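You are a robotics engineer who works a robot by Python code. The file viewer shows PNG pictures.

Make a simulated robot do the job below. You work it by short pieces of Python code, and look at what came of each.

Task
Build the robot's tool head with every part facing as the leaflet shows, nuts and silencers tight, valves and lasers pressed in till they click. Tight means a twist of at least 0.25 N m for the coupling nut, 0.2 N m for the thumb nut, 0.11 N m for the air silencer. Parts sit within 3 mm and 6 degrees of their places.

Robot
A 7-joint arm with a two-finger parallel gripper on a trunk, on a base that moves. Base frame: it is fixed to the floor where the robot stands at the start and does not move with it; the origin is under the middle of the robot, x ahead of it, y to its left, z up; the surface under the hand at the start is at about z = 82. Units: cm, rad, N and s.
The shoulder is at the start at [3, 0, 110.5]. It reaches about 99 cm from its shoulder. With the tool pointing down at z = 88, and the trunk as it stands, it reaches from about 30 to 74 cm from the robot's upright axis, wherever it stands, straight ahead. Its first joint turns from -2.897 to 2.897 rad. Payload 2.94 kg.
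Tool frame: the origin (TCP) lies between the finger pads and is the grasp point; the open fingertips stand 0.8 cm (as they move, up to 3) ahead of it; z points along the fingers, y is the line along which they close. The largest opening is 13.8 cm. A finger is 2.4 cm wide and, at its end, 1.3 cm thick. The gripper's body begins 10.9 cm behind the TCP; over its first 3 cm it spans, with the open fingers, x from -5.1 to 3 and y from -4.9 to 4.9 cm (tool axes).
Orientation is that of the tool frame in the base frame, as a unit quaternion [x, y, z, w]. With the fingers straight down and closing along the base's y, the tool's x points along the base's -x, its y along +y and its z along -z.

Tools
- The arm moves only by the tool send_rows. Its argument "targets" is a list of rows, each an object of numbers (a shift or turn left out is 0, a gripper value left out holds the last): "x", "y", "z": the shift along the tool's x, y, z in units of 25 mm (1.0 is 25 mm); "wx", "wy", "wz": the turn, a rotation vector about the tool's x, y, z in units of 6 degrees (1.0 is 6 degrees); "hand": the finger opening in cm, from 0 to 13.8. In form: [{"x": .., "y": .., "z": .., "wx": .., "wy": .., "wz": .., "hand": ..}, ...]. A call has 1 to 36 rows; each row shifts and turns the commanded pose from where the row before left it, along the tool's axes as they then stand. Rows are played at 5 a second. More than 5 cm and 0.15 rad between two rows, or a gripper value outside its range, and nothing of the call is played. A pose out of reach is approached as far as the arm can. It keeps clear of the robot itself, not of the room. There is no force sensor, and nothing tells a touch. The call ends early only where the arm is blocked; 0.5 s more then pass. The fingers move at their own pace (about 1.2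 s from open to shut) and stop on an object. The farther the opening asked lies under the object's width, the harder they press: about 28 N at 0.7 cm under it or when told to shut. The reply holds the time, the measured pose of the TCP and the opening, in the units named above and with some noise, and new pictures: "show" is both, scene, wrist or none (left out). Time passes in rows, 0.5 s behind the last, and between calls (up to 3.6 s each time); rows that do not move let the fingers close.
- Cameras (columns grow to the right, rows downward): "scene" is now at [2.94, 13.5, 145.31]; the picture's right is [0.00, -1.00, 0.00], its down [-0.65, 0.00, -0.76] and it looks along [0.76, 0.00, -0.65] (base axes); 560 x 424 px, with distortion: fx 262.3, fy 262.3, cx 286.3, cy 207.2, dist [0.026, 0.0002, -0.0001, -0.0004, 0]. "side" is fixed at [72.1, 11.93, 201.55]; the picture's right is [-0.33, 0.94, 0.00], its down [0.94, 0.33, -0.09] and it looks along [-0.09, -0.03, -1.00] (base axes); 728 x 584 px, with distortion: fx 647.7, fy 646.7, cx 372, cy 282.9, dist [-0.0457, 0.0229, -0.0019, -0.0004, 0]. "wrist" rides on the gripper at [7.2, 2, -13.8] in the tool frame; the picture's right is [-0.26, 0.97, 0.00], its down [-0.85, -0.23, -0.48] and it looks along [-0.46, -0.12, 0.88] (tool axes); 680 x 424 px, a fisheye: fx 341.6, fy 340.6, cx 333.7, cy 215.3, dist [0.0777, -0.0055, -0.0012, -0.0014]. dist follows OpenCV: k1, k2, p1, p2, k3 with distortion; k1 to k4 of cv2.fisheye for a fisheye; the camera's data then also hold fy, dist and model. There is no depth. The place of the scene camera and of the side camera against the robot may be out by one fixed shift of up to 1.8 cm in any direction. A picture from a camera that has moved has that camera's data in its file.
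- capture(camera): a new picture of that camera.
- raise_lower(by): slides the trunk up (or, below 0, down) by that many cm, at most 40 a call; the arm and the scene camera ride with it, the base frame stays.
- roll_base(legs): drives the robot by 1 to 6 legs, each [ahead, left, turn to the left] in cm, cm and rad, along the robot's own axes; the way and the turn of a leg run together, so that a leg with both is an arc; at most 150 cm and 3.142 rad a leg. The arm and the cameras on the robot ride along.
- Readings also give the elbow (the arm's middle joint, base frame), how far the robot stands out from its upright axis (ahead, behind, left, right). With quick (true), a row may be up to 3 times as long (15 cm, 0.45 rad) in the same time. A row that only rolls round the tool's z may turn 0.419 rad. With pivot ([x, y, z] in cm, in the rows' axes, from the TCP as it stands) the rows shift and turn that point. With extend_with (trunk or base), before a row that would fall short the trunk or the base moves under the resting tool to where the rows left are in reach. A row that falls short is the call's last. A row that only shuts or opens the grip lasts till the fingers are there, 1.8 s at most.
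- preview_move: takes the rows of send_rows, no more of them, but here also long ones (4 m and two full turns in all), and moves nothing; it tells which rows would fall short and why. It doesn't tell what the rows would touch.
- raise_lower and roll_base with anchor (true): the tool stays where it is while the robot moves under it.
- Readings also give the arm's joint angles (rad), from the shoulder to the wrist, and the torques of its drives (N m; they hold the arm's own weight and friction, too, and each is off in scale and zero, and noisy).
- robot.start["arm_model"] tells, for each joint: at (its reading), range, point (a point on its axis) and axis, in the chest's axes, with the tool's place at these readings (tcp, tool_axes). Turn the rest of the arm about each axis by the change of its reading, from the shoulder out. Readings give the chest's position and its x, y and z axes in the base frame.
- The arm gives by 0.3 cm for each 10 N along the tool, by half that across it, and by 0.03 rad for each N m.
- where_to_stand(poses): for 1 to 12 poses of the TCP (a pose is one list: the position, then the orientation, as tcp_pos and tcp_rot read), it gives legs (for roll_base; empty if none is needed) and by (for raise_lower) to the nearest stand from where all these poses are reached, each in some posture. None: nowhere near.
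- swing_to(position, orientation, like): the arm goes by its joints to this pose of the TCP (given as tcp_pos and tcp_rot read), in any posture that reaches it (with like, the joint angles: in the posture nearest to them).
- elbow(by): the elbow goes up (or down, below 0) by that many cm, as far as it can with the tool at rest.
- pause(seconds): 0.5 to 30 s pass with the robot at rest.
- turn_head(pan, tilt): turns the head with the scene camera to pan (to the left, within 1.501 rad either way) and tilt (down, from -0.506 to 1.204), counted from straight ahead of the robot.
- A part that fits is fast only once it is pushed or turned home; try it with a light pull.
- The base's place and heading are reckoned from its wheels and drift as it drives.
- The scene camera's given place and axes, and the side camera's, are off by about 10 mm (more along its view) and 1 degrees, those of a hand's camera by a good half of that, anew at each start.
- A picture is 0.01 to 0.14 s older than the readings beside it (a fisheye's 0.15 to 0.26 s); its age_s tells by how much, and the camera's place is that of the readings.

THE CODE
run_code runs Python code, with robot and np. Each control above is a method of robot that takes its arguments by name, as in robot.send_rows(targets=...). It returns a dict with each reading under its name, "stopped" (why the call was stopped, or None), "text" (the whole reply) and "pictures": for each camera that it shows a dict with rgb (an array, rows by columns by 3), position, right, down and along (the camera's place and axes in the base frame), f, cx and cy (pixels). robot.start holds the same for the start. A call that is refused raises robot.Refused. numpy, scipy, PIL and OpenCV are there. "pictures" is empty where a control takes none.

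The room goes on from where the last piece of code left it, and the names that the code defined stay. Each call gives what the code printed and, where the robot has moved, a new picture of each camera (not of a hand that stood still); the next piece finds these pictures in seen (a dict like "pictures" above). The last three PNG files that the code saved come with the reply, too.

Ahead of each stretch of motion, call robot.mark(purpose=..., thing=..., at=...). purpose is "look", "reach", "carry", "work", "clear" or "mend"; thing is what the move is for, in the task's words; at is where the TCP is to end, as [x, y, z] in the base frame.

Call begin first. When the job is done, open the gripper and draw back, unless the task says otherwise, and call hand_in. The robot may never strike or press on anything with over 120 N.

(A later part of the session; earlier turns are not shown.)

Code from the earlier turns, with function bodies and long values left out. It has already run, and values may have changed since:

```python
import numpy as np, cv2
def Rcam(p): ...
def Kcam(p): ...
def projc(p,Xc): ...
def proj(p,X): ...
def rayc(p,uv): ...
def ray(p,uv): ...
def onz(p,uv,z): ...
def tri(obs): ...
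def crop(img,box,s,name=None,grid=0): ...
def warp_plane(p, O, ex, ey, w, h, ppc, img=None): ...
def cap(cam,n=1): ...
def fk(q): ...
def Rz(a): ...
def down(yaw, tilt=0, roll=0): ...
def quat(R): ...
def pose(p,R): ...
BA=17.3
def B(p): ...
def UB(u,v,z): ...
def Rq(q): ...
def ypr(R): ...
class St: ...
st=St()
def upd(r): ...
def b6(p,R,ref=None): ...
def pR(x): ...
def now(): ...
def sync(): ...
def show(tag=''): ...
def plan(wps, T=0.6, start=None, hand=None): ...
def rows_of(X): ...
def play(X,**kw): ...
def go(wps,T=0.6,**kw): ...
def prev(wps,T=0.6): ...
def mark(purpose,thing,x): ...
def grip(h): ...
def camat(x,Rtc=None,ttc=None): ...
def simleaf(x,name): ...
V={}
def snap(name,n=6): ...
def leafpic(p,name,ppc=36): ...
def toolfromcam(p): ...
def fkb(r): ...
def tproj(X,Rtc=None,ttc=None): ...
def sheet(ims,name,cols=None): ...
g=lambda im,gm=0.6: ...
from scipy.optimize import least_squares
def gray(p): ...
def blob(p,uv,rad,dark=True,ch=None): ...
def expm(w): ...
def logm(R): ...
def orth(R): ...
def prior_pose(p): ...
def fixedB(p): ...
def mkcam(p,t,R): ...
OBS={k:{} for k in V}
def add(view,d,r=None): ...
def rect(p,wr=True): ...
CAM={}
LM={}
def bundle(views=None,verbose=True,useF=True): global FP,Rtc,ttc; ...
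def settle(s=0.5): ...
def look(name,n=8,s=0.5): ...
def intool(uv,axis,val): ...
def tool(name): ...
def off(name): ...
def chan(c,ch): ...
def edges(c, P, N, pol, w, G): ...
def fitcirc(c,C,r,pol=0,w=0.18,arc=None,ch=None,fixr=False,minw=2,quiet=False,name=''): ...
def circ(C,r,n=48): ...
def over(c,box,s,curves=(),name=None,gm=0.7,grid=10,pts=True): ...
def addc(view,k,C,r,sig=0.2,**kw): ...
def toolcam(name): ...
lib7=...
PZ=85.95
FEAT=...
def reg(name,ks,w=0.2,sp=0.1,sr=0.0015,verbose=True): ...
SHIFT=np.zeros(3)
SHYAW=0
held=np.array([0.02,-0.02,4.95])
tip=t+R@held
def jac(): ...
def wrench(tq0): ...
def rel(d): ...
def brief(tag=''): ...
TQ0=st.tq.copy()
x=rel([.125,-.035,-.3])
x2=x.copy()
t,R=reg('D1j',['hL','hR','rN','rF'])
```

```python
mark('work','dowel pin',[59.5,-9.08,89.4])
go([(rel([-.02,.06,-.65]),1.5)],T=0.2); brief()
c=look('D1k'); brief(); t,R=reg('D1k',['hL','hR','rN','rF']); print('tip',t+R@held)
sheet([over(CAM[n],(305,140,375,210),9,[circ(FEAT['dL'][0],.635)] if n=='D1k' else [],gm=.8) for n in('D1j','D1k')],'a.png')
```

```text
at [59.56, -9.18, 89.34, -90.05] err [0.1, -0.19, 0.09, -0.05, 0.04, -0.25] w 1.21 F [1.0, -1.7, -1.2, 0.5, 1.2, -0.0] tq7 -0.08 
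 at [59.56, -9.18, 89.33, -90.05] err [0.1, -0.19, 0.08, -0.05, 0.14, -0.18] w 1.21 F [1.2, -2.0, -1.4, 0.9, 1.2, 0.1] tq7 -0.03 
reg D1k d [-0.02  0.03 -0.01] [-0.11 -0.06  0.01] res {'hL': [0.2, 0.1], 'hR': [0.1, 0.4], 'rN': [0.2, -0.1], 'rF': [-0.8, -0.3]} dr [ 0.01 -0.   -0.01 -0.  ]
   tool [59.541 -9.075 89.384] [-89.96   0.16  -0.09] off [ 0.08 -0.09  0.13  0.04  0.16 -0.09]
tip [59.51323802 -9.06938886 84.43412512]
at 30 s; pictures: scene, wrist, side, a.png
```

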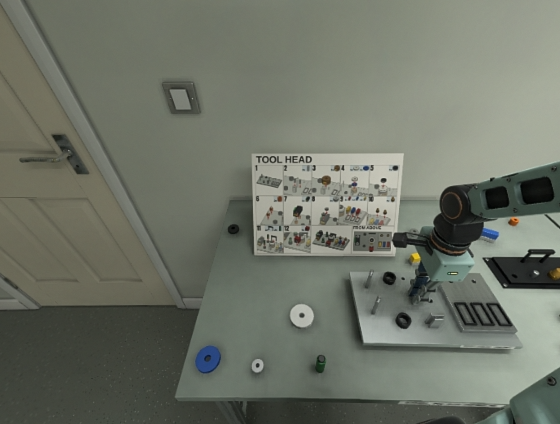

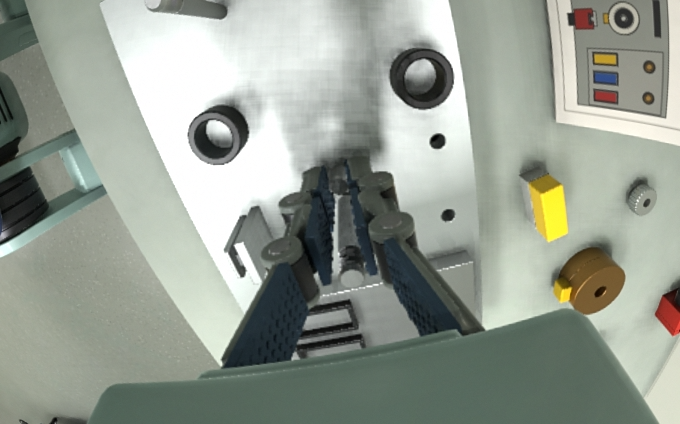

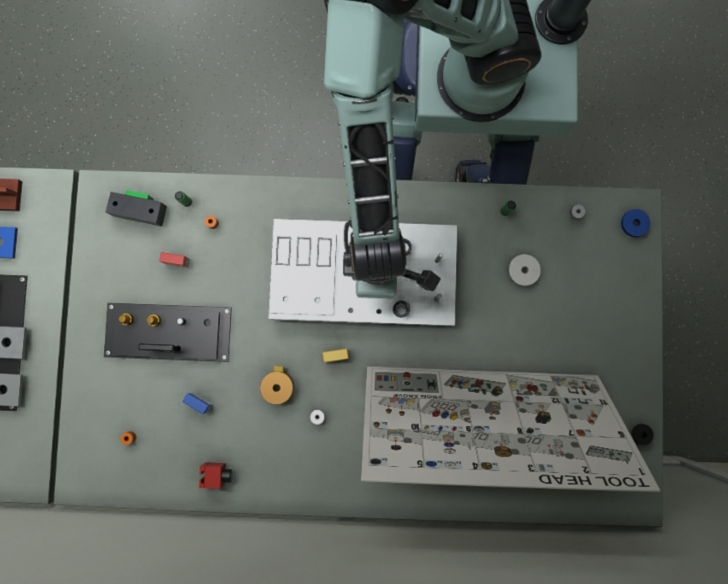

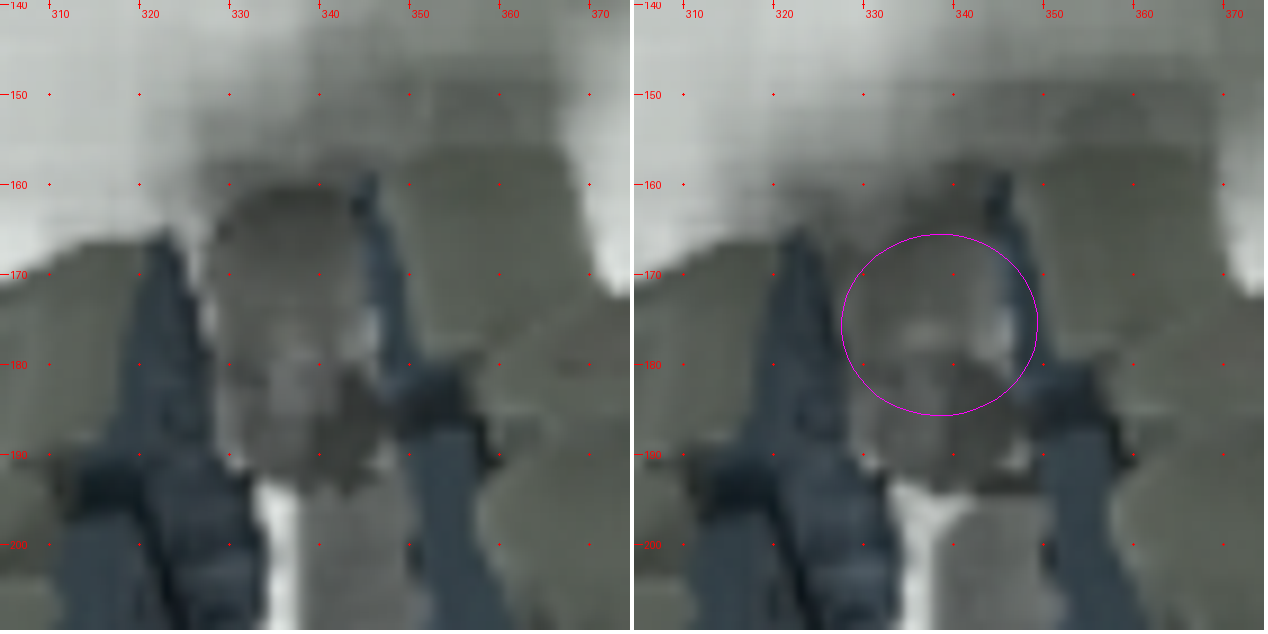

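```python
go([(rel([0,0,-.45]),1.5)],T=0.2); brief()
c=look('D1l'); brief(); t,R=reg('D1l',['hL','hR','rN','rF']); print('tip',t+R@held)
```

```text
at [59.51, -9.14, 89.19, -90.05] err [0.06, -0.15, 0.39, -0.05, 0.14, -0.18] w 1.21 F [-0.3, -1.9, 9.2, 0.6, 1.0, 0.0] tq7 -0.05 
 at [59.51, -9.14, 89.18, -90.05] err [0.06, -0.15, 0.38, -0.05, 0.16, -0.02] w 1.21 F [0.6, -2.7, 6.1, 1.0, 1.0, 0.1] tq7 -0.06 
reg D1l d [-0.03 -0.01 -0.05] [-0.11 -0.06  0.01] res {'hL': [0.1, 0.1], 'hR': [0.2, 0.4], 'rN': [0.3, -0.2], 'rF': [-0.7, -0.2]} dr [ 0.01 -0.01 -0.01 -0.  ]
   tool [59.553 -9.066 89.224] [-89.99   0.25  -0.  ] off [ 0.1  -0.08  0.42  0.01  0.25 -0.  ]
tip [59.53310122 -9.06733142 84.27398354]
at 32 s; pictures: scene, wrist, side
```

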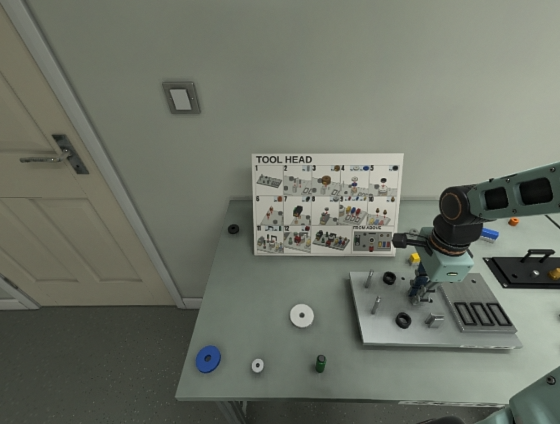

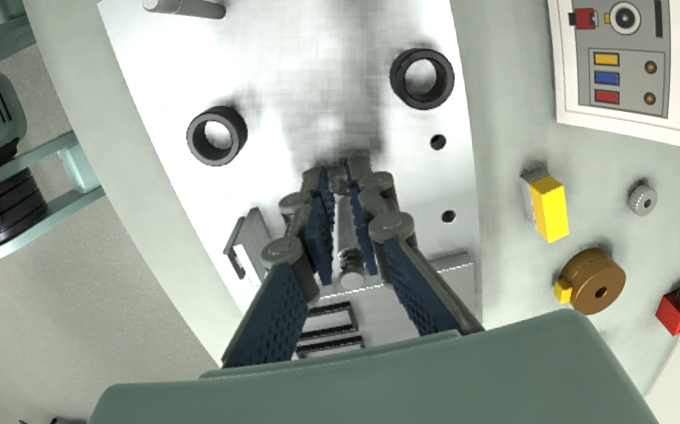

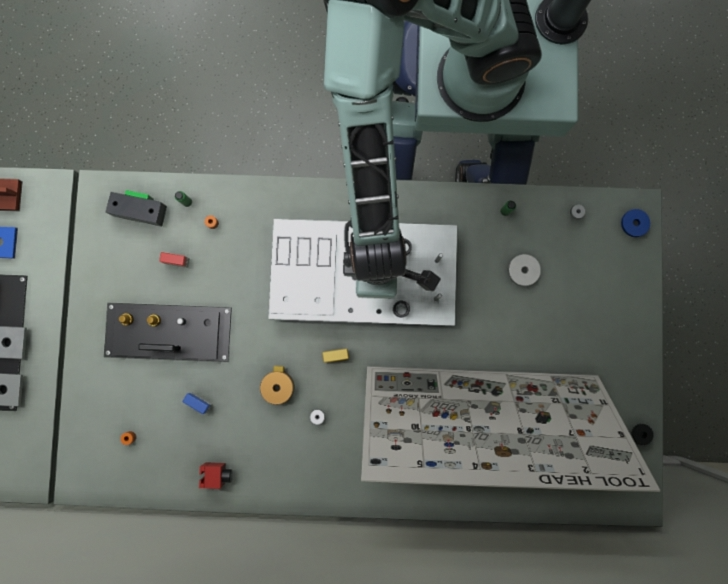

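```python
for nm,uv in dict(tipout=(366,156),k1=(375,180),k1out=(392,176),k2=(391,223),k2out=(414,222),Lk1=(294,200),Lk1out=(279,203),Lk2=(283,249),Lk2out=(260,253)).items(): print(nm,intool(uv,0,1.25).round(2))
mark('clear','dowel pin',[59.5,-9.1,97])
x=st.c.copy(); 
go([(rel([0,0,.3]),1.5,2.6),(np.r_[x[:2],98,-90,0,0],12)],T=0.4)
mark('reach','dowel pin',[68.49,-44,87.05])
go([([68.47,-43.95,93,-90,0,0],18),([68.47,-43.95,87.1,-90,0,0],7)]); show()
grip(0); show('grip')
c=look('D2g',s=0)
over(c,(290,130,400,240),6,[],'a.png')
```

```text
tipout [1.25 1.79 2.05]
k1 [ 1.25  1.9  -1.29]
k1out [ 1.25  2.66 -1.32]
k2 [ 1.25  2.04 -5.12]
k2out [ 1.25  2.78 -5.4 ]
Lk1 [ 1.25 -1.83 -1.24]
Lk1out [ 1.25 -2.57 -1.14]
Lk2 [ 1.25 -1.82 -5.16]
Lk2out [ 1.25 -2.72 -5.07]
 t 37.3 at [68.51, -43.93, 87.08, -89.89, 0.14, -0.18] err [0.04, 0.02, -0.02, 0.11, 0.14, -0.18] w 2.56 stop None
   q [1.21, 1.19, 0.82, 0.92, -0.79, 1.29, 1.02] tq [0.98, -24.05, 4.49, -5.61, 0.11, -0.26, -0.03] chest z 110.56
grip t 38.1 at [68.51, -43.94, 87.09, -89.89, 0.16, -0.02] err [0.04, 0.01, -0.01, 0.11, 0.16, -0.02] w 1.23 stop None
   q [1.21, 1.19, 0.82, 0.92, -0.79, 1.29, 1.02] tq [1.25, -23.36, 4.57, -5.9, 0.13, -0.11, -0.08] chest z 110.56
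at 38 s; pictures: scene, wrist, side, a.png
```

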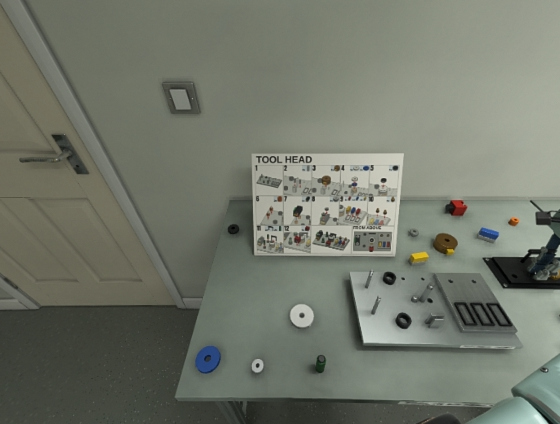

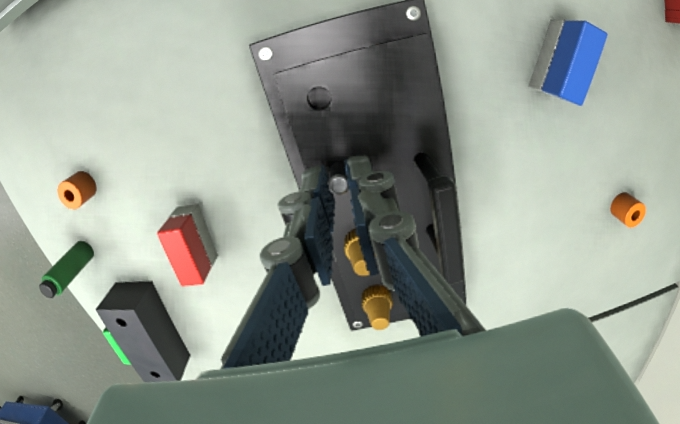

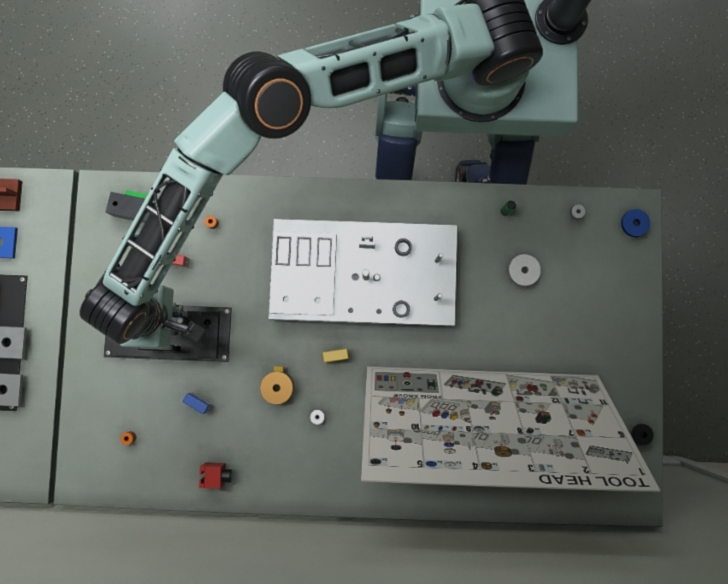

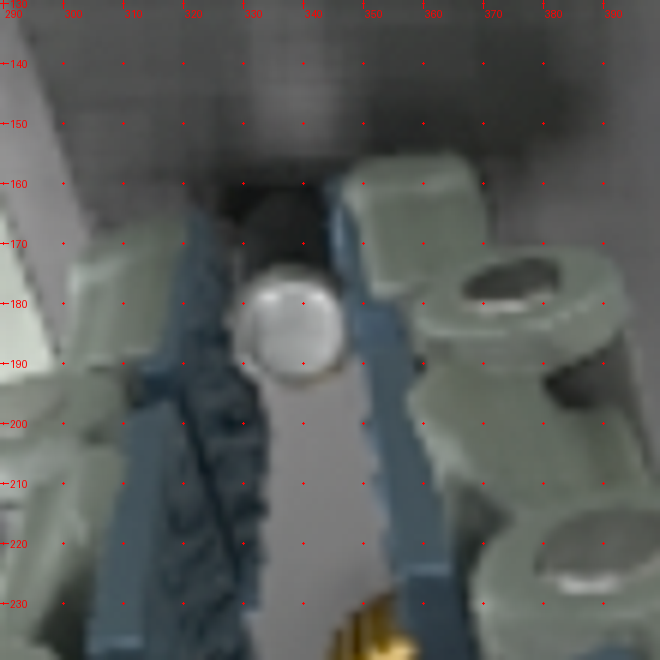

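```python
mark('carry','dowel pin',[59.48,-12.88,89.2])
go([(rel([0,0,3]),6),([66.5,-38,95,-90,0,0],16),([59.45,-14.2,95,-90,0,0],16),([59.45,-12.95,93.5,-90,0,0],4),([59.45,-12.85,91.4,-90,0,0],4)]); c=look('D2i'); show()
t,R=reg('D2i',['hL','hR','rN','rF'],w=.25); 
over(CAM['D2i'],(290,100,400,220),9,[circ(FEAT['dR'][0],.635),circ(t+R@held,.55)],'a.png')
```

```text
t 43.1 at [59.49, -12.91, 91.46, -89.89, -0.07, 0.09] err [0.04, -0.06, 0.06, 0.11, -0.07, 0.09] w 1.23 stop None
   q [1.42, 0.53, 1.04, 2.15, -0.64, 0.82, 1.6] tq [0.82, -11.6, 3.57, -5.23, 0.16, -0.18, -0.07] chest z 110.61
reg D2i d [-0.   -0.02 -0.01] [-0.04 -0.03 -0.05] res {'hL': [0.2, -0.2], 'hR': [0.1, 0.3], 'rN': [0.0, -0.3], 'rF': [-0.4, 0.3]} dr [ 0.02  0.   -0.01  0.01]
   tool [ 59.518 -12.898  91.414] [-89.98  -0.09   0.07] off [ 0.07 -0.05  0.01  0.02 -0.09  0.07]
at 43 s; pictures: scene, wrist, side, a.png
```

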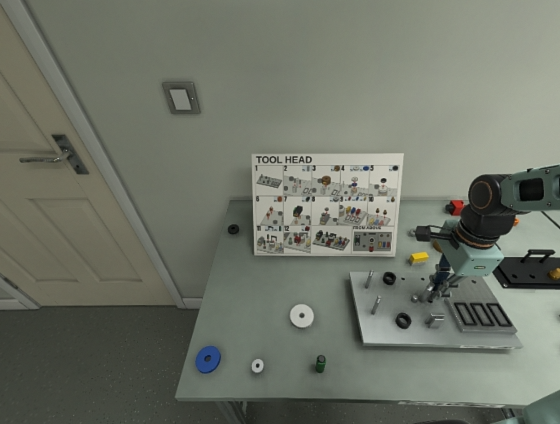

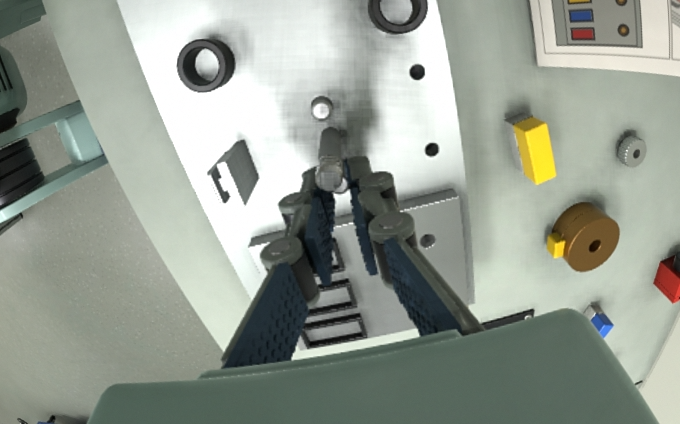

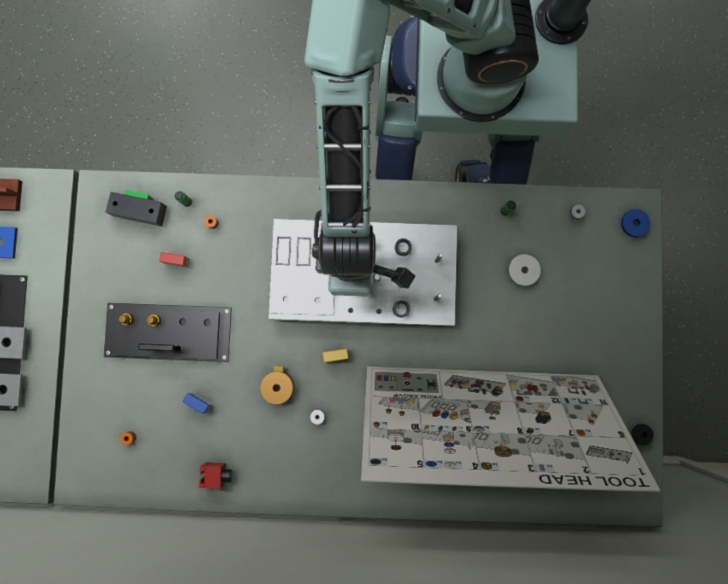

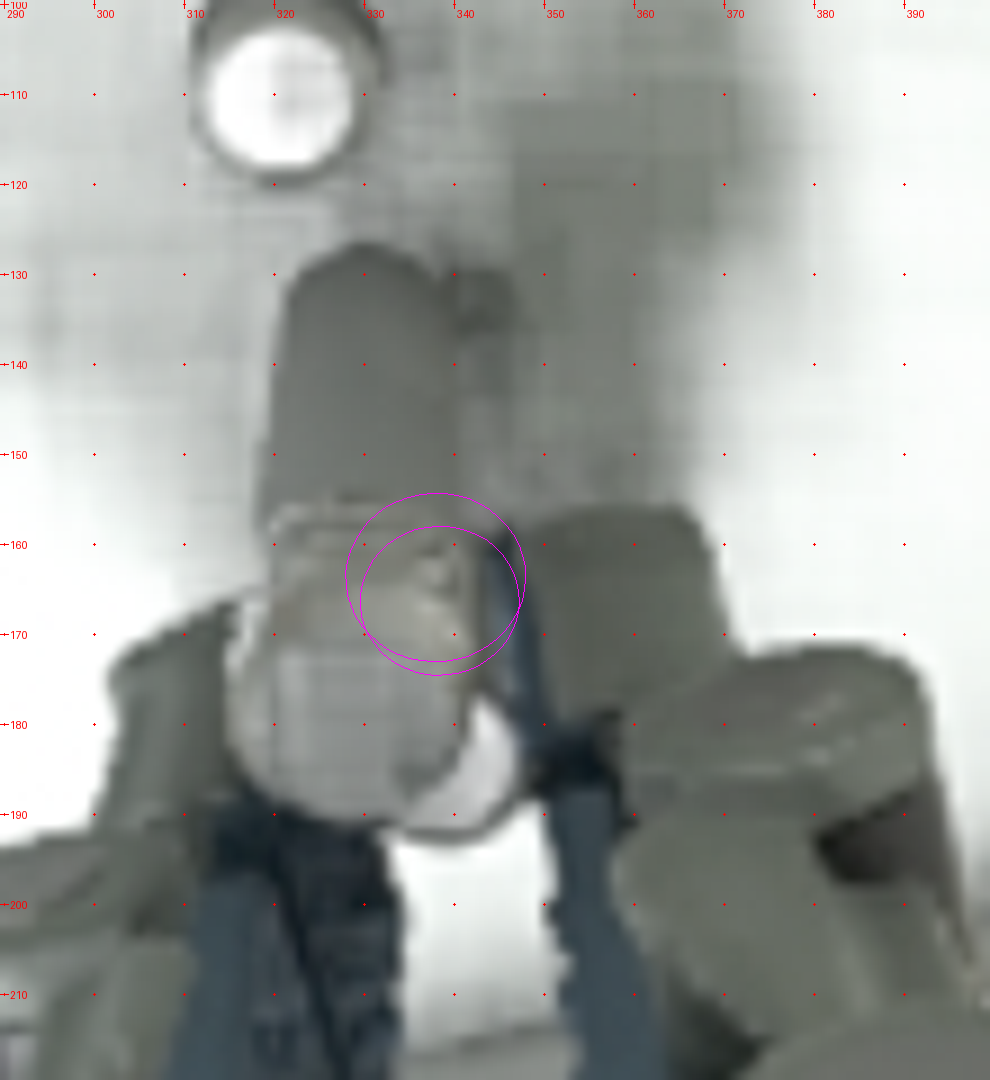

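```python
def zerr(): return now()[2]-st.c[2]
def descend(zs,v=2.0,dxy=(0,0),lim=0.28):
    for i,z in enumerate(zs):
        x=st.c.copy(); wps=[]
        if i==0 and np.any(dxy): x[:2]+=dxy; y=x.copy(); y[2]-=min(.15,x[2]-z); wps.append((y,v))
        x[2]=z; go(wps+[(x,v)],T=0.2); brief(f'z{z}')
        if zerr()>lim: return i
    return None
TQ0=st.tq.copy()
mark('work','dowel pin',[59.48,-12.88,89.2])
descend([90.35,88.9],dxy=(-.02,-.03))
c=look('D2k'); t,R=reg('D2k',['hL','hR','rN'])
```

```text
z90.35 at [59.48, -13.1, 90.28, -89.89] err [0.05, -0.22, -0.07, 0.11, -0.0, 0.0] w 1.23 F [-3.5, 0.4, 2.6, 0.1, -0.6, 0.0] tq7 -0.04 
z88.9 at [59.6, -12.93, 89.36, -89.89] err [0.17, -0.05, 0.46, 0.11, -0.16, 0.02] w 1.23 F [-4.3, 0.2, 13.7, 0.3, -0.7, 0.1] tq7 0.01 
reg D2k d [ 0.   -0.07 -0.05] [-0.04 -0.01 -0.1 ] res {'hL': [-0.1, -0.1], 'hR': [-0.1, 0.3], 'rN': [0.1, -0.1]} dr [ 0.02  0.01 -0.01]
   tool [ 59.561 -12.926  89.322] [-89.98  -0.05   0.06] off [ 0.13 -0.05  0.42  0.02 -0.05  0.06]
at 46 s; pictures: scene, wrist, side
```

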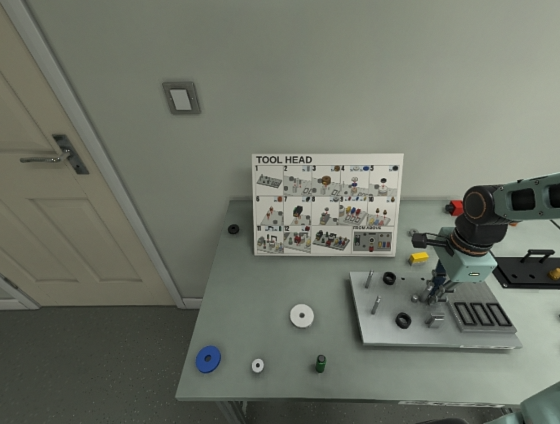

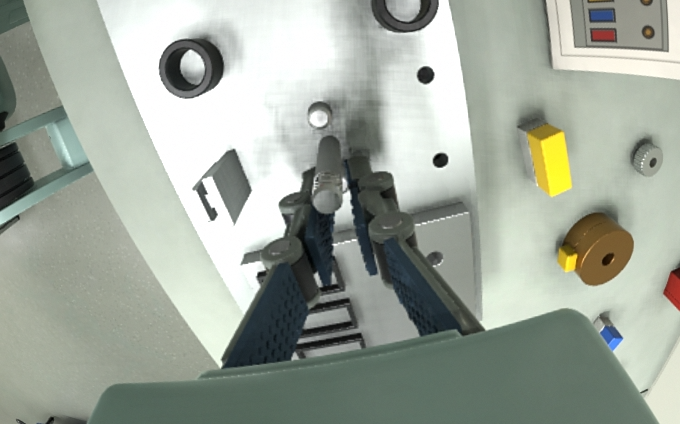

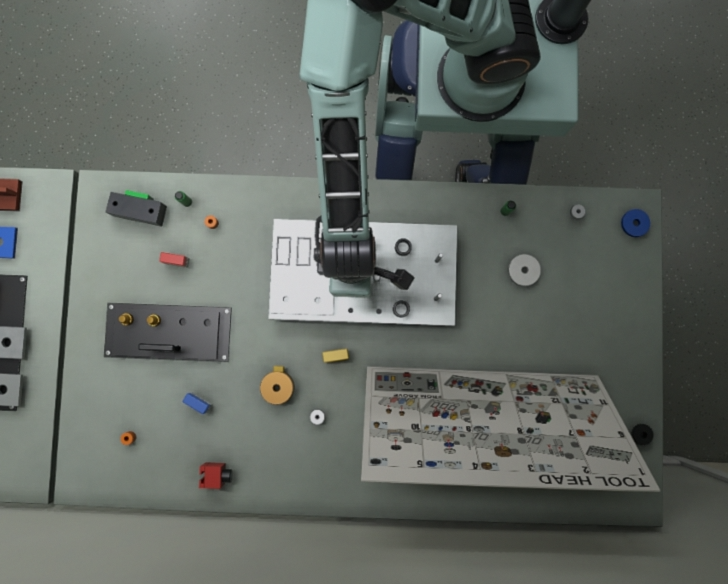

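```python
for v,arc in (('side',[(0,150),(215,360)]),('P1',[(-80,80)]),('D1h',[(-120,20)]),('D2i',[(-120,20)])):
    fitcirc(CAM[v],LM['brown'],2.95,pol=0,w=.3,arc=arc,name=v,fixr=v!='side')
sheet([over(CAM['side'],(252,358,302,412),11),over(CAM['P1'],(298,292,362,352),10),over(CAM['D2i'],(540,195,625,278),7)],'a.png')
```

```text
circ side [ 79.651 -26.035  85.113] dia 5.691 n 75 mad 0.008
circ P1 [ 79.555 -26.062  85.113] dia 5.9 n 40 mad 0.023
circ D1h [ 79.589 -26.034  85.113] dia 5.9 n 35 mad 0.02
circ D2i [ 79.651 -26.037  85.113] dia 5.9 n 35 mad 0.013
at 46 s; pictures: a.png
```

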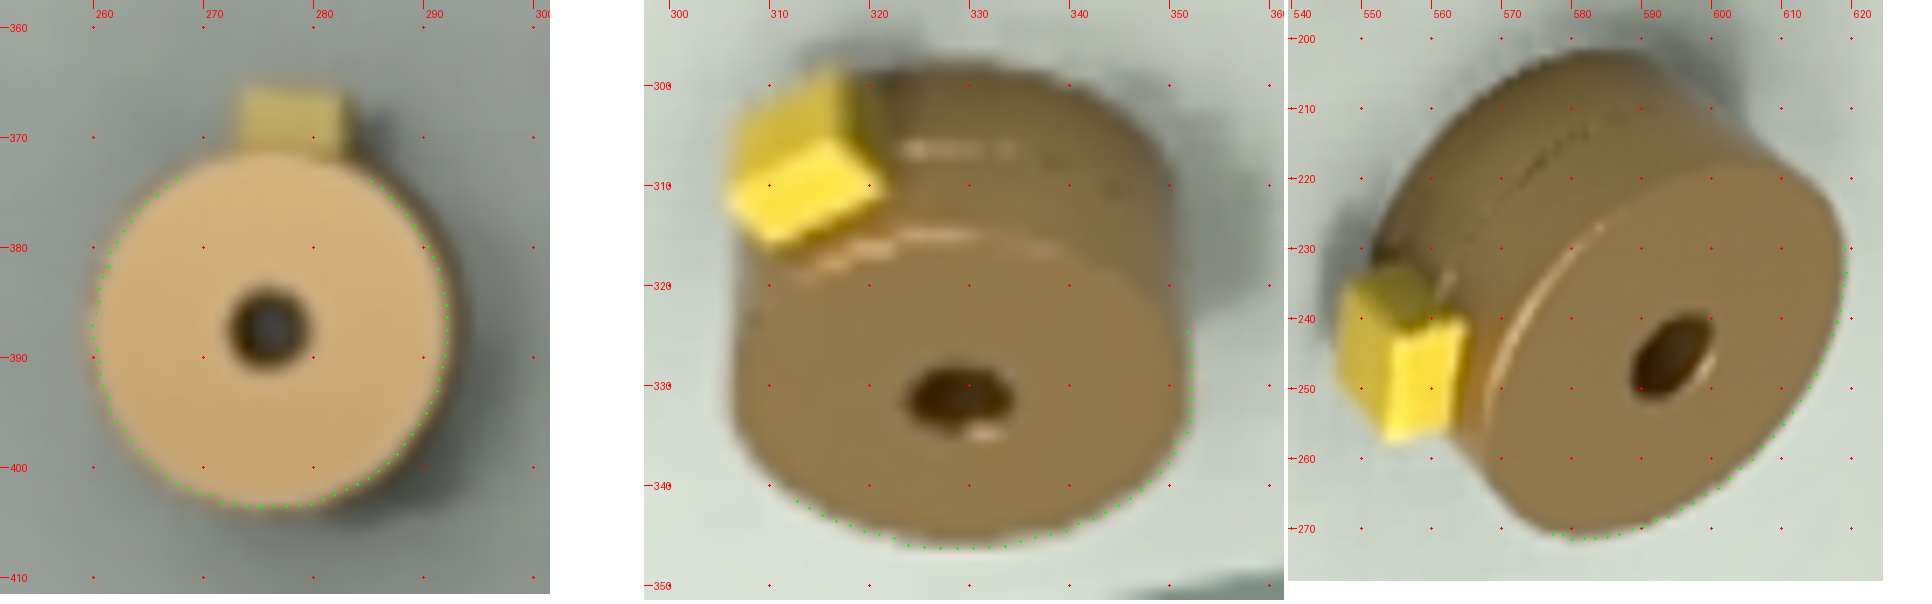

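```python
a=tri([(CAM['side'],(282.7,366)),(CAM['P1'],(316.2,305.2)),(CAM['D2i'],(554.4,242.3))]); b=tri([(CAM['side'],(273.2,365.4)),(CAM['P1'],(305.3,311)),(CAM['D2i'],(553.2,257.7))]); print(a,b)
m=(a[0]+b[0])/2; print('tab dir',np.degrees(np.arctan2(-26.06-m[1],79.65-m[0])))
mark('clear','dowel pin',[59.5,-12.9,97])
x=st.c.copy()
go([(rel([0,0,.4]),1.5,2.6),(np.r_[x[0],x[1]-.2,97.5,-90,0,0],12)],T=0.4)
mark('reach','brown coupling body',[79.65,-26.06,86])
go([([79.65,-26.06,93,2,0,0],18,8.0)]); c=look('B1'); show()
over(c,(250,60,430,230),7,[circ([79.65,-26.06,85.11],2.9)],'a.png')
```

```text
(array([ 75.86800046, -25.19646263,  84.17521676]), [array([-0.1,  0. ]), array([ 0.4, -0.1]), array([-0.2,  0.4])]) (array([ 75.83953359, -26.86527603,  84.24573305]), [array([0. , 0.1]), array([0.2, 0.1]), array([-0.4,  0.2])])
tab dir -0.4396547117654967
 t 51.4 at [79.55, -25.99, 93.07, 2.15, -0.15, -0.21] err [-0.1, 0.07, 0.07, 0.15, -0.15, -0.21] w 7.97 stop None
   q [1.06, 1.14, 1.14, 1.12, -1.0, 1.41, -0.12] tq [0.85, -21.93, 6.41, -4.44, 0.12, -0.21, 0.0] chest z 110.53
at 51 s; pictures: scene, wrist, side, a.png
```

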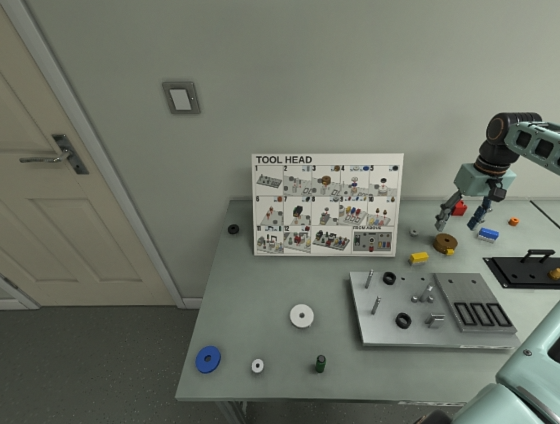

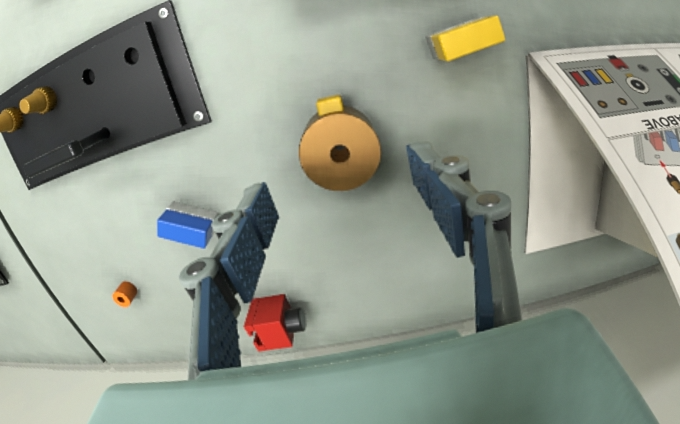

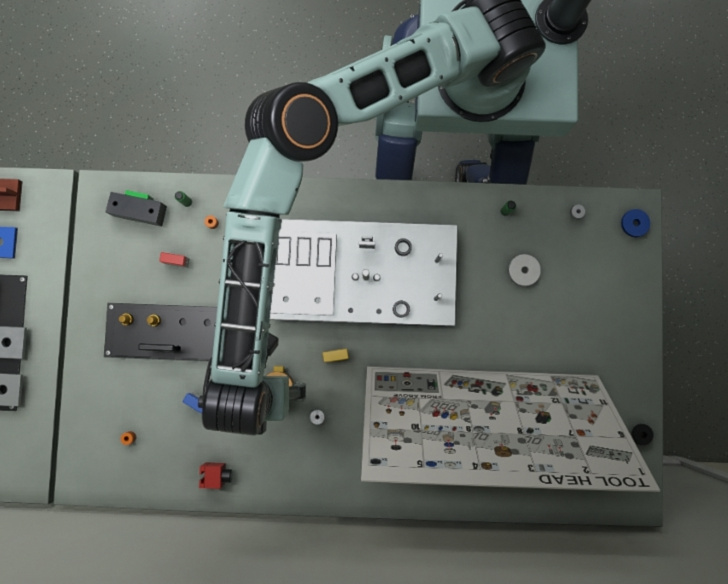

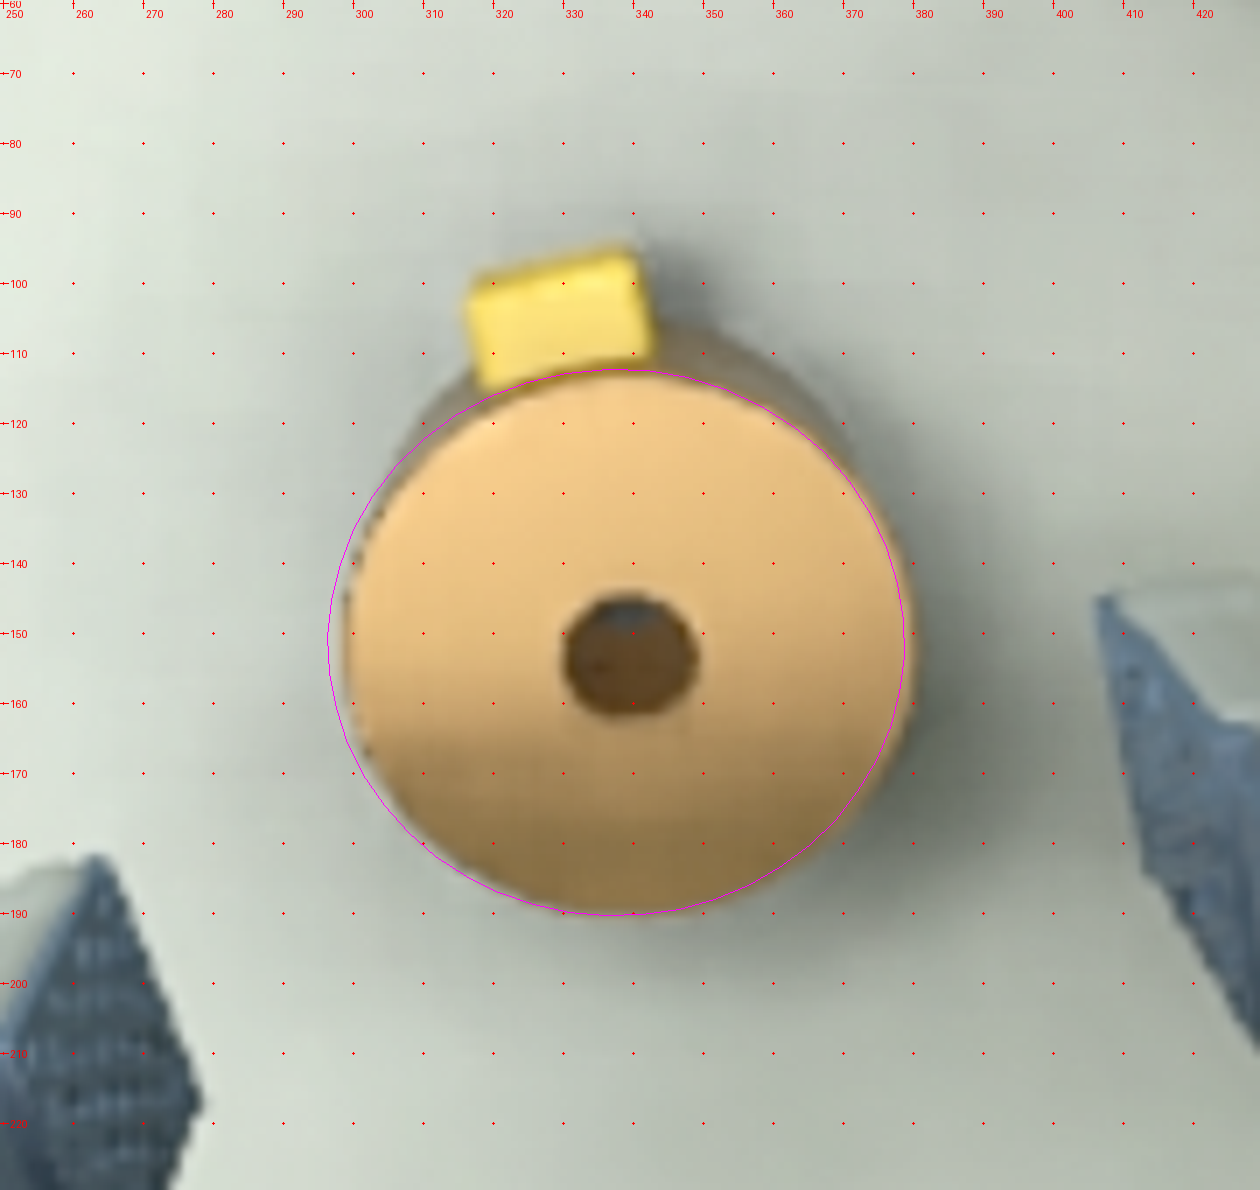

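```python
add('B1',dict(kNL=(164,13,-5),kFL=(198,116.5,-5),or2=(118,299,3)))
addc('B1','brown',onz(CAM['B1'],(339.5,153),85.11),.66,pol=1)
add('D1u',dict(kNL=(295,115,-5),kFL=(415,84,-5)))
add('D2g',dict(kNL=(265,54,-6.5),kFL=(413,13,-6.5),kNR=(358,324.5,-3.5),or1=(68.5,194.5,4.5),or2=(635.5,216,4)))
for v in('D1i','D2i','D1k'):
    for k in('hL','hR','rN'): addc(v,k,FEAT[k][0],FEAT[k][1],pol=1,quiet=True)
add('D2i',dict(brown=(594.4,245.6,5),nut2=(636,155,3.3),lBR=(537.5,66.5)))
bundle()
c=CAM['B1']; print(intool((263.2,181),0,1.2),intool((278.5,217.5),0,-1.2),intool((405.8,144.3),0,1.2),intool((412.8,184.3),0,-1.2))
C=onz(c,OBS['B1']['brown'][0],85.11); T=onz(c,[(315.5,102),(340.2,96.2),(318.3,115.6),(343,110.3)],84.2); print(C,T)
m=T.mean(0); print('tab',np.degrees(np.arctan2(C[1]-m[1],C[0]-m[0])),np.degrees(np.arctan2(T[1,0]+T[3,0]-T[0,0]-T[2,0],T[1,1]+T[3,1]-T[0,1]-T[2,1])))
fitcirc(c,[C[0],C[1],82.2],2.9,pol=1,w=.3,arc=[(120,150),(205,250)]); print(off('B1'))
```

```text
B1 or2 (118, 299, 3) [120.3 299.1]
circ B1:brown [ 79.726 -25.938  85.11 ] dia 1.367 n 72 mad 0.014
cost 51.3 n 283 ttc [  7.284   1.706 -15.039] [0.036 0.022 0.064] rot [ 0.05 -0.21  0.39] [0.05 0.08 0.06] F [ 1.2   6.98  0.75 -2.63]
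group 0 [ 0.054  0.065 -0.004]
fing [[-1.0, -0.4], [-0.6, -0.6], [0.7, -0.8], [0.8, -1.7], [-0.0, -0.4], [1.3, 0.5], [-1.5, 1.4], [-0.2, 0.9]]
start rms 0.14 [0. 0. 0.] [ 0.01  0.01 -0.  ] {}
A0 rms 0.13 [0.05 0.02 0.02] [-0.07 -0.07  0.08] {}
L1 rms 0.05 [-0.12  0.06  0.01] [ 0.06  0.06 -0.07] {}
P1 rms 0.13 [0.1  0.01 0.  ] [ 0.   -0.07 -0.02] {}
side rms 0.11 [-0.57  0.78 -1.07] [-0.04  0.24  0.1 ] {}
D1 rms 0.06 [-0.01  0.01 -0.03] [-0.   -0.01 -0.03] {}
D1u rms 0.11 [-0.02  0.06 -0.04] [0.01 0.01 0.03] {}
D1h rms 0.12 [ 0.03 -0.02 -0.03] [-0.   -0.02  0.07] {}
D1i rms 0.05 [ 0.02 -0.08  0.01] [-0.02 -0.    0.02] {}
D1k rms 0.01 [-0.01  0.03  0.  ] [0. 0. 0.] {}
D2g rms 0.06 [-0.02 -0.02  0.04] [-0.   -0.   -0.03] {}
D2i rms 0.11 [ 0.01 -0.    0.  ] [-0.    0.02 -0.06] {}
B1 rms 0.11 [-0.03 -0.07  0.01] [-0.02  0.02  0.04] {}
dL [59.51 -9.05 85.94] [0.03 0.03 0.09] 5
dR [ 59.49 -12.84  86.  ] [0.03 0.04 0.11] 3
hL [65.5  -8.43 85.96] [0.03 0.03 0.08] 8
hR [ 65.51 -13.44  85.93] [0.03 0.03 0.08] 8
sL [ 64.02 -19.24  87.35] [0.04 0.06 0.11] 4
sR [ 64.   -24.81  87.36] [0.05 0.08 0.13] 3
cNL [49.44  5.03 85.86] [0.05 0.05 0.11] 4
cFL [67.47  5.06 85.86] [0.07 0.06 0.14] 3
white [56.76 17.98 83.17] [0.05 0.04 0.11] 3
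nut1 [45.6  27.64 83.73] [0.05 0.05 0.14] 3
lBR [ 75.33 -10.2   82.58] [0.08 0.05 0.15] 5
kNL [ 66.33 -36.21  82.42] [0.03 0.04 0.09] 7
kFL [ 74.73 -36.19  82.42] [0.03 0.04 0.09] 8
p1NL [ 52.98 -17.21  87.53] [0.04 0.07 0.17] 3
p1FL [ 58.05 -17.18  87.48] [0.05 0.07 0.17] 3
p1FR [ 58.11 -19.75  87.76] [0.05 0.08 0.17] 3
p1NR [ 52.99 -19.73  87.85] [0.04 0.09 0.18] 3
dw1 [ 68.52 -39.46  84.96] [0.04 0.06 0.14] 4
dw2 [ 68.53 -43.97  85.02] [0.04 0.08 0.14] 4
cNR [ 49.53 -27.92  85.87] [0.07 0.11 0.17] 2
brown [ 79.67 -26.01  85.14] [0.04 0.04 0.08] 6
tF [62.9   1.55 93.11] [0.05 0.04 0.1 ] 3
nut2 [ 84.65 -18.69  83.7 ] [0.06 0.05 0.09] 4
or1 [ 50.04 -39.83  83.96] [0.04 0.05 0.09] 4
rN [53.99 -4.56 87.66] [0.03 0.03 0.09] 6
rF [65.02 -4.53 87.44] [0.03 0.03 0.11] 3
kNR [ 66.38 -57.52  82.49] [0.05 0.11 0.13] 3
or2 [ 89.82 -52.52  83.98] [0.07 0.08 0.1 ] 4
tN [56.05  1.56 92.98] [0.16 0.1  0.55] 2
[ 1.2        -4.12522068  2.5963049 ] [-1.2        -4.0402292   2.46060599] [1.2        4.02325091 2.50234924] [-1.2        3.9753686  2.4526219]
[ 79.68189552 -26.00976548  85.11      ] [[ 75.89571112 -26.82820658  84.2       ]
 [ 75.89704661 -25.07408977  84.2       ]
 [ 76.88124655 -26.8773606   84.2       ]
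 [ 76.91140845 -25.10796057  84.2       ]]
tab -0.6602214473729453 0.5121642150684993
circ  [ 79.661 -26.013  82.2  ] dia 5.807 n 20 mad 0.011
[-0.08708445  0.02705585  0.06085606  0.22839239 -0.20757539 -0.2593357 ]
at 51 s; pictures: none, as the robot has not moved
```

```python
x=np.array([79.72,-26.02,86.05,0,0,0])
go([(x,8)]); show()
grip(0); show('grip'); c=look('Bg',s=0)
mark('carry','brown coupling body',[59.49,-10.98,89.9])
go([(rel([0,0,4]),8),([73,-21,97.6,0,0,0],15),([59.49,-10.98,97.8,0,0,0],15),([59.47,-10.95,96.8,0,0,0],4)]); c=look('Bh'); show()
over(c,(180,0,520,300),4,[circ(FEAT[k][0],FEAT[k][1]) for k in FEAT],'a.png',grid=20)
```

```text
t 53.6 at [79.78, -25.75, 86.44, 0.06, 0.28, 0.31] err [0.06, 0.27, 0.39, 0.06, 0.28, 0.31] w 8.25 stop None
   q [1.06, 1.23, 1.09, 1.16, -1.05, 1.3, -0.05] tq [2.11, -19.32, 4.46, -3.95, -0.39, 0.21, -0.15] chest z 110.54
grip t 54.8 at [79.65, -26.01, 86.33, 0.06, 0.31, -0.28] err [-0.07, 0.01, 0.28, 0.06, 0.31, -0.28] w 2.13 stop None
   q [1.06, 1.23, 1.09, 1.16, -1.05, 1.3, -0.05] tq [0.25, -19.27, 5.02, -3.28, 0.23, -0.17, 0.0] chest z 110.56
 t 59.5 at [59.43, -11.15, 97.01, -0.05, -0.0, 0.0] err [-0.04, -0.2, 0.21, -0.05, -0.0, 0.0] w 2.13 stop None
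   q [1.66, 0.72, 1.5, 2.13, -0.82, 1.11, 0.26] tq [0.6, -9.71, 5.03, -5.28, 0.12, -0.17, -0.06] chest z 110.5
at 65 s; pictures: scene, wrist, side, a.png
```

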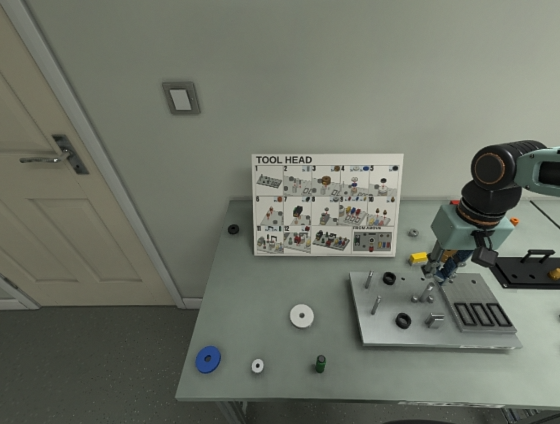

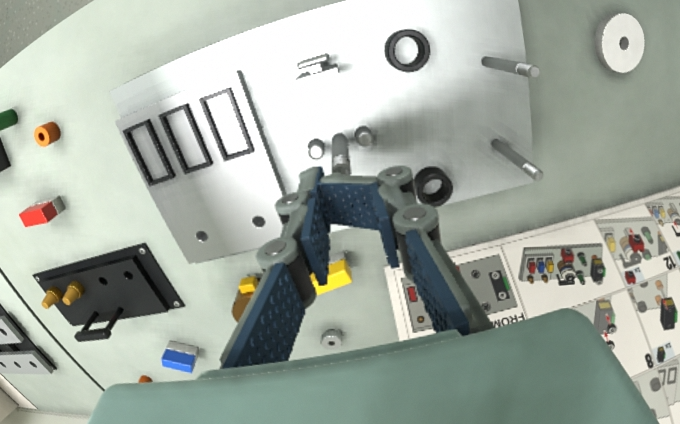

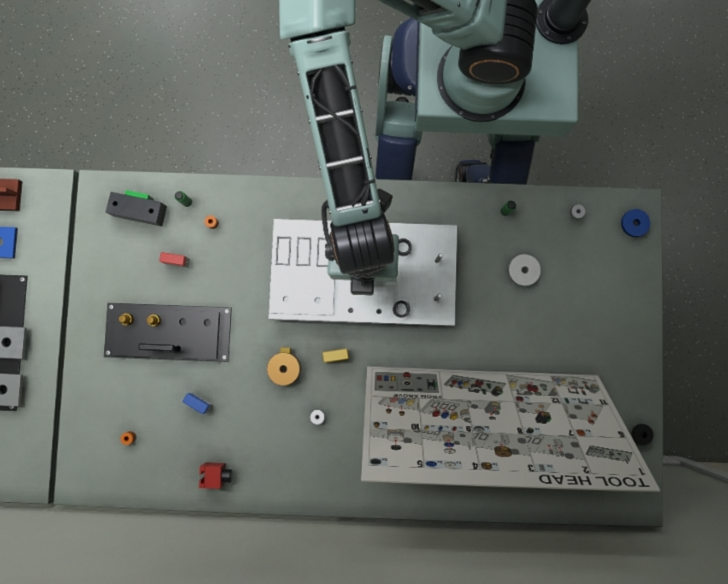

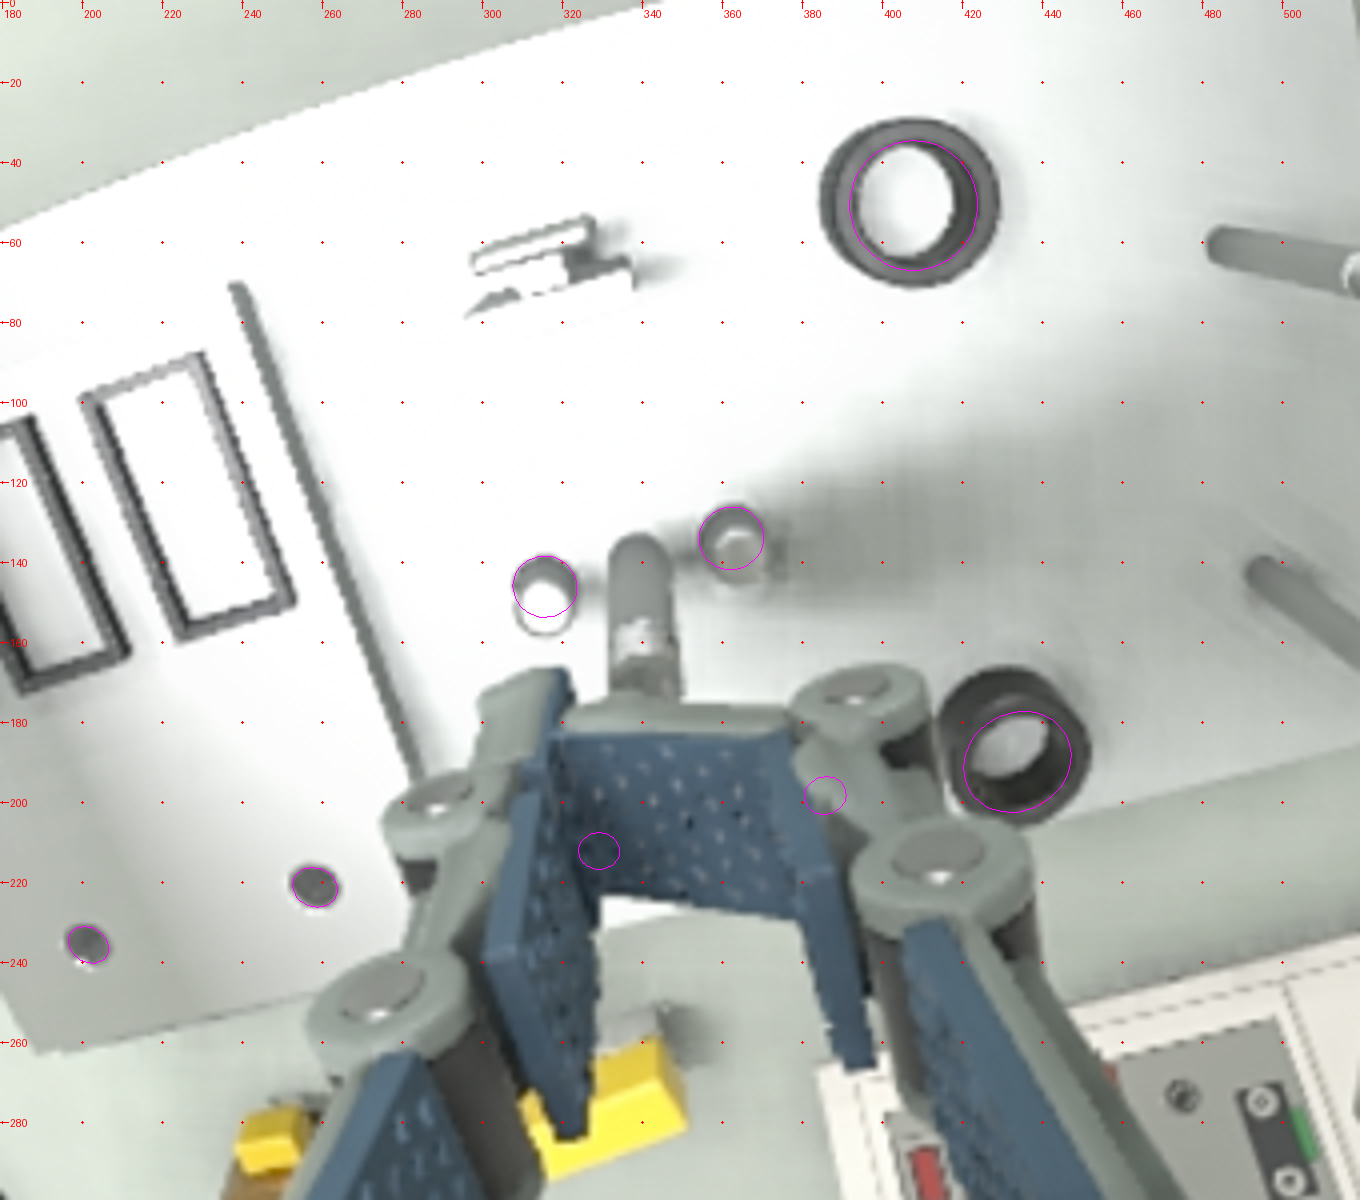

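```python
crop(g(V['Bg']['rgb'],.8),(0,0,680,424),2,'a.png')
crop(g(V['Bg']['rgb'],.8),(230,60,480,290),5,'b.png',10)
for l in st.log[-5:]: print({k:l[k] for k in('time_s','tcp_pos','tcp_rot','width','elbow','stopped')})
```

```text
{'time_s': 51.4, 'tcp_pos': [83.68, -1.16, 93.07], 'tcp_rot': [-0.169, 0.986, -0.002, -0.001], 'width': 7.97, 'elbow': [49.33, -6.01, 124.02], 'stopped': None}
{'time_s': 53.6, 'tcp_pos': [83.83, -0.86, 86.44], 'tcp_rot': [-0.151, 0.989, 0.003, 0.002], 'width': 8.25, 'elbow': [50.11, -6.64, 120.95], 'stopped': None}
{'time_s': 54.8, 'tcp_pos': [83.78, -1.15, 86.33], 'tcp_rot': [-0.151, 0.989, -0.002, 0.003], 'width': 2.13, 'elbow': [50.08, -6.58, 121.21], 'stopped': None}
{'time_s': 58.5, 'tcp_pos': [60.04, 7.04, 96.99], 'tcp_rot': [-0.15, 0.989, 0.0, 0.0], 'width': 2.13, 'elbow': [31.36, -7.63, 137.54], 'stopped': None}
{'time_s': 59.5, 'tcp_pos': [60.06, 7.03, 97.01], 'tcp_rot': [-0.15, 0.989, 0.0, 0.0], 'width': 2.13, 'elbow': [31.36, -7.63, 137.54], 'stopped': None}
at 65 s; pictures: a.png, b.png
```

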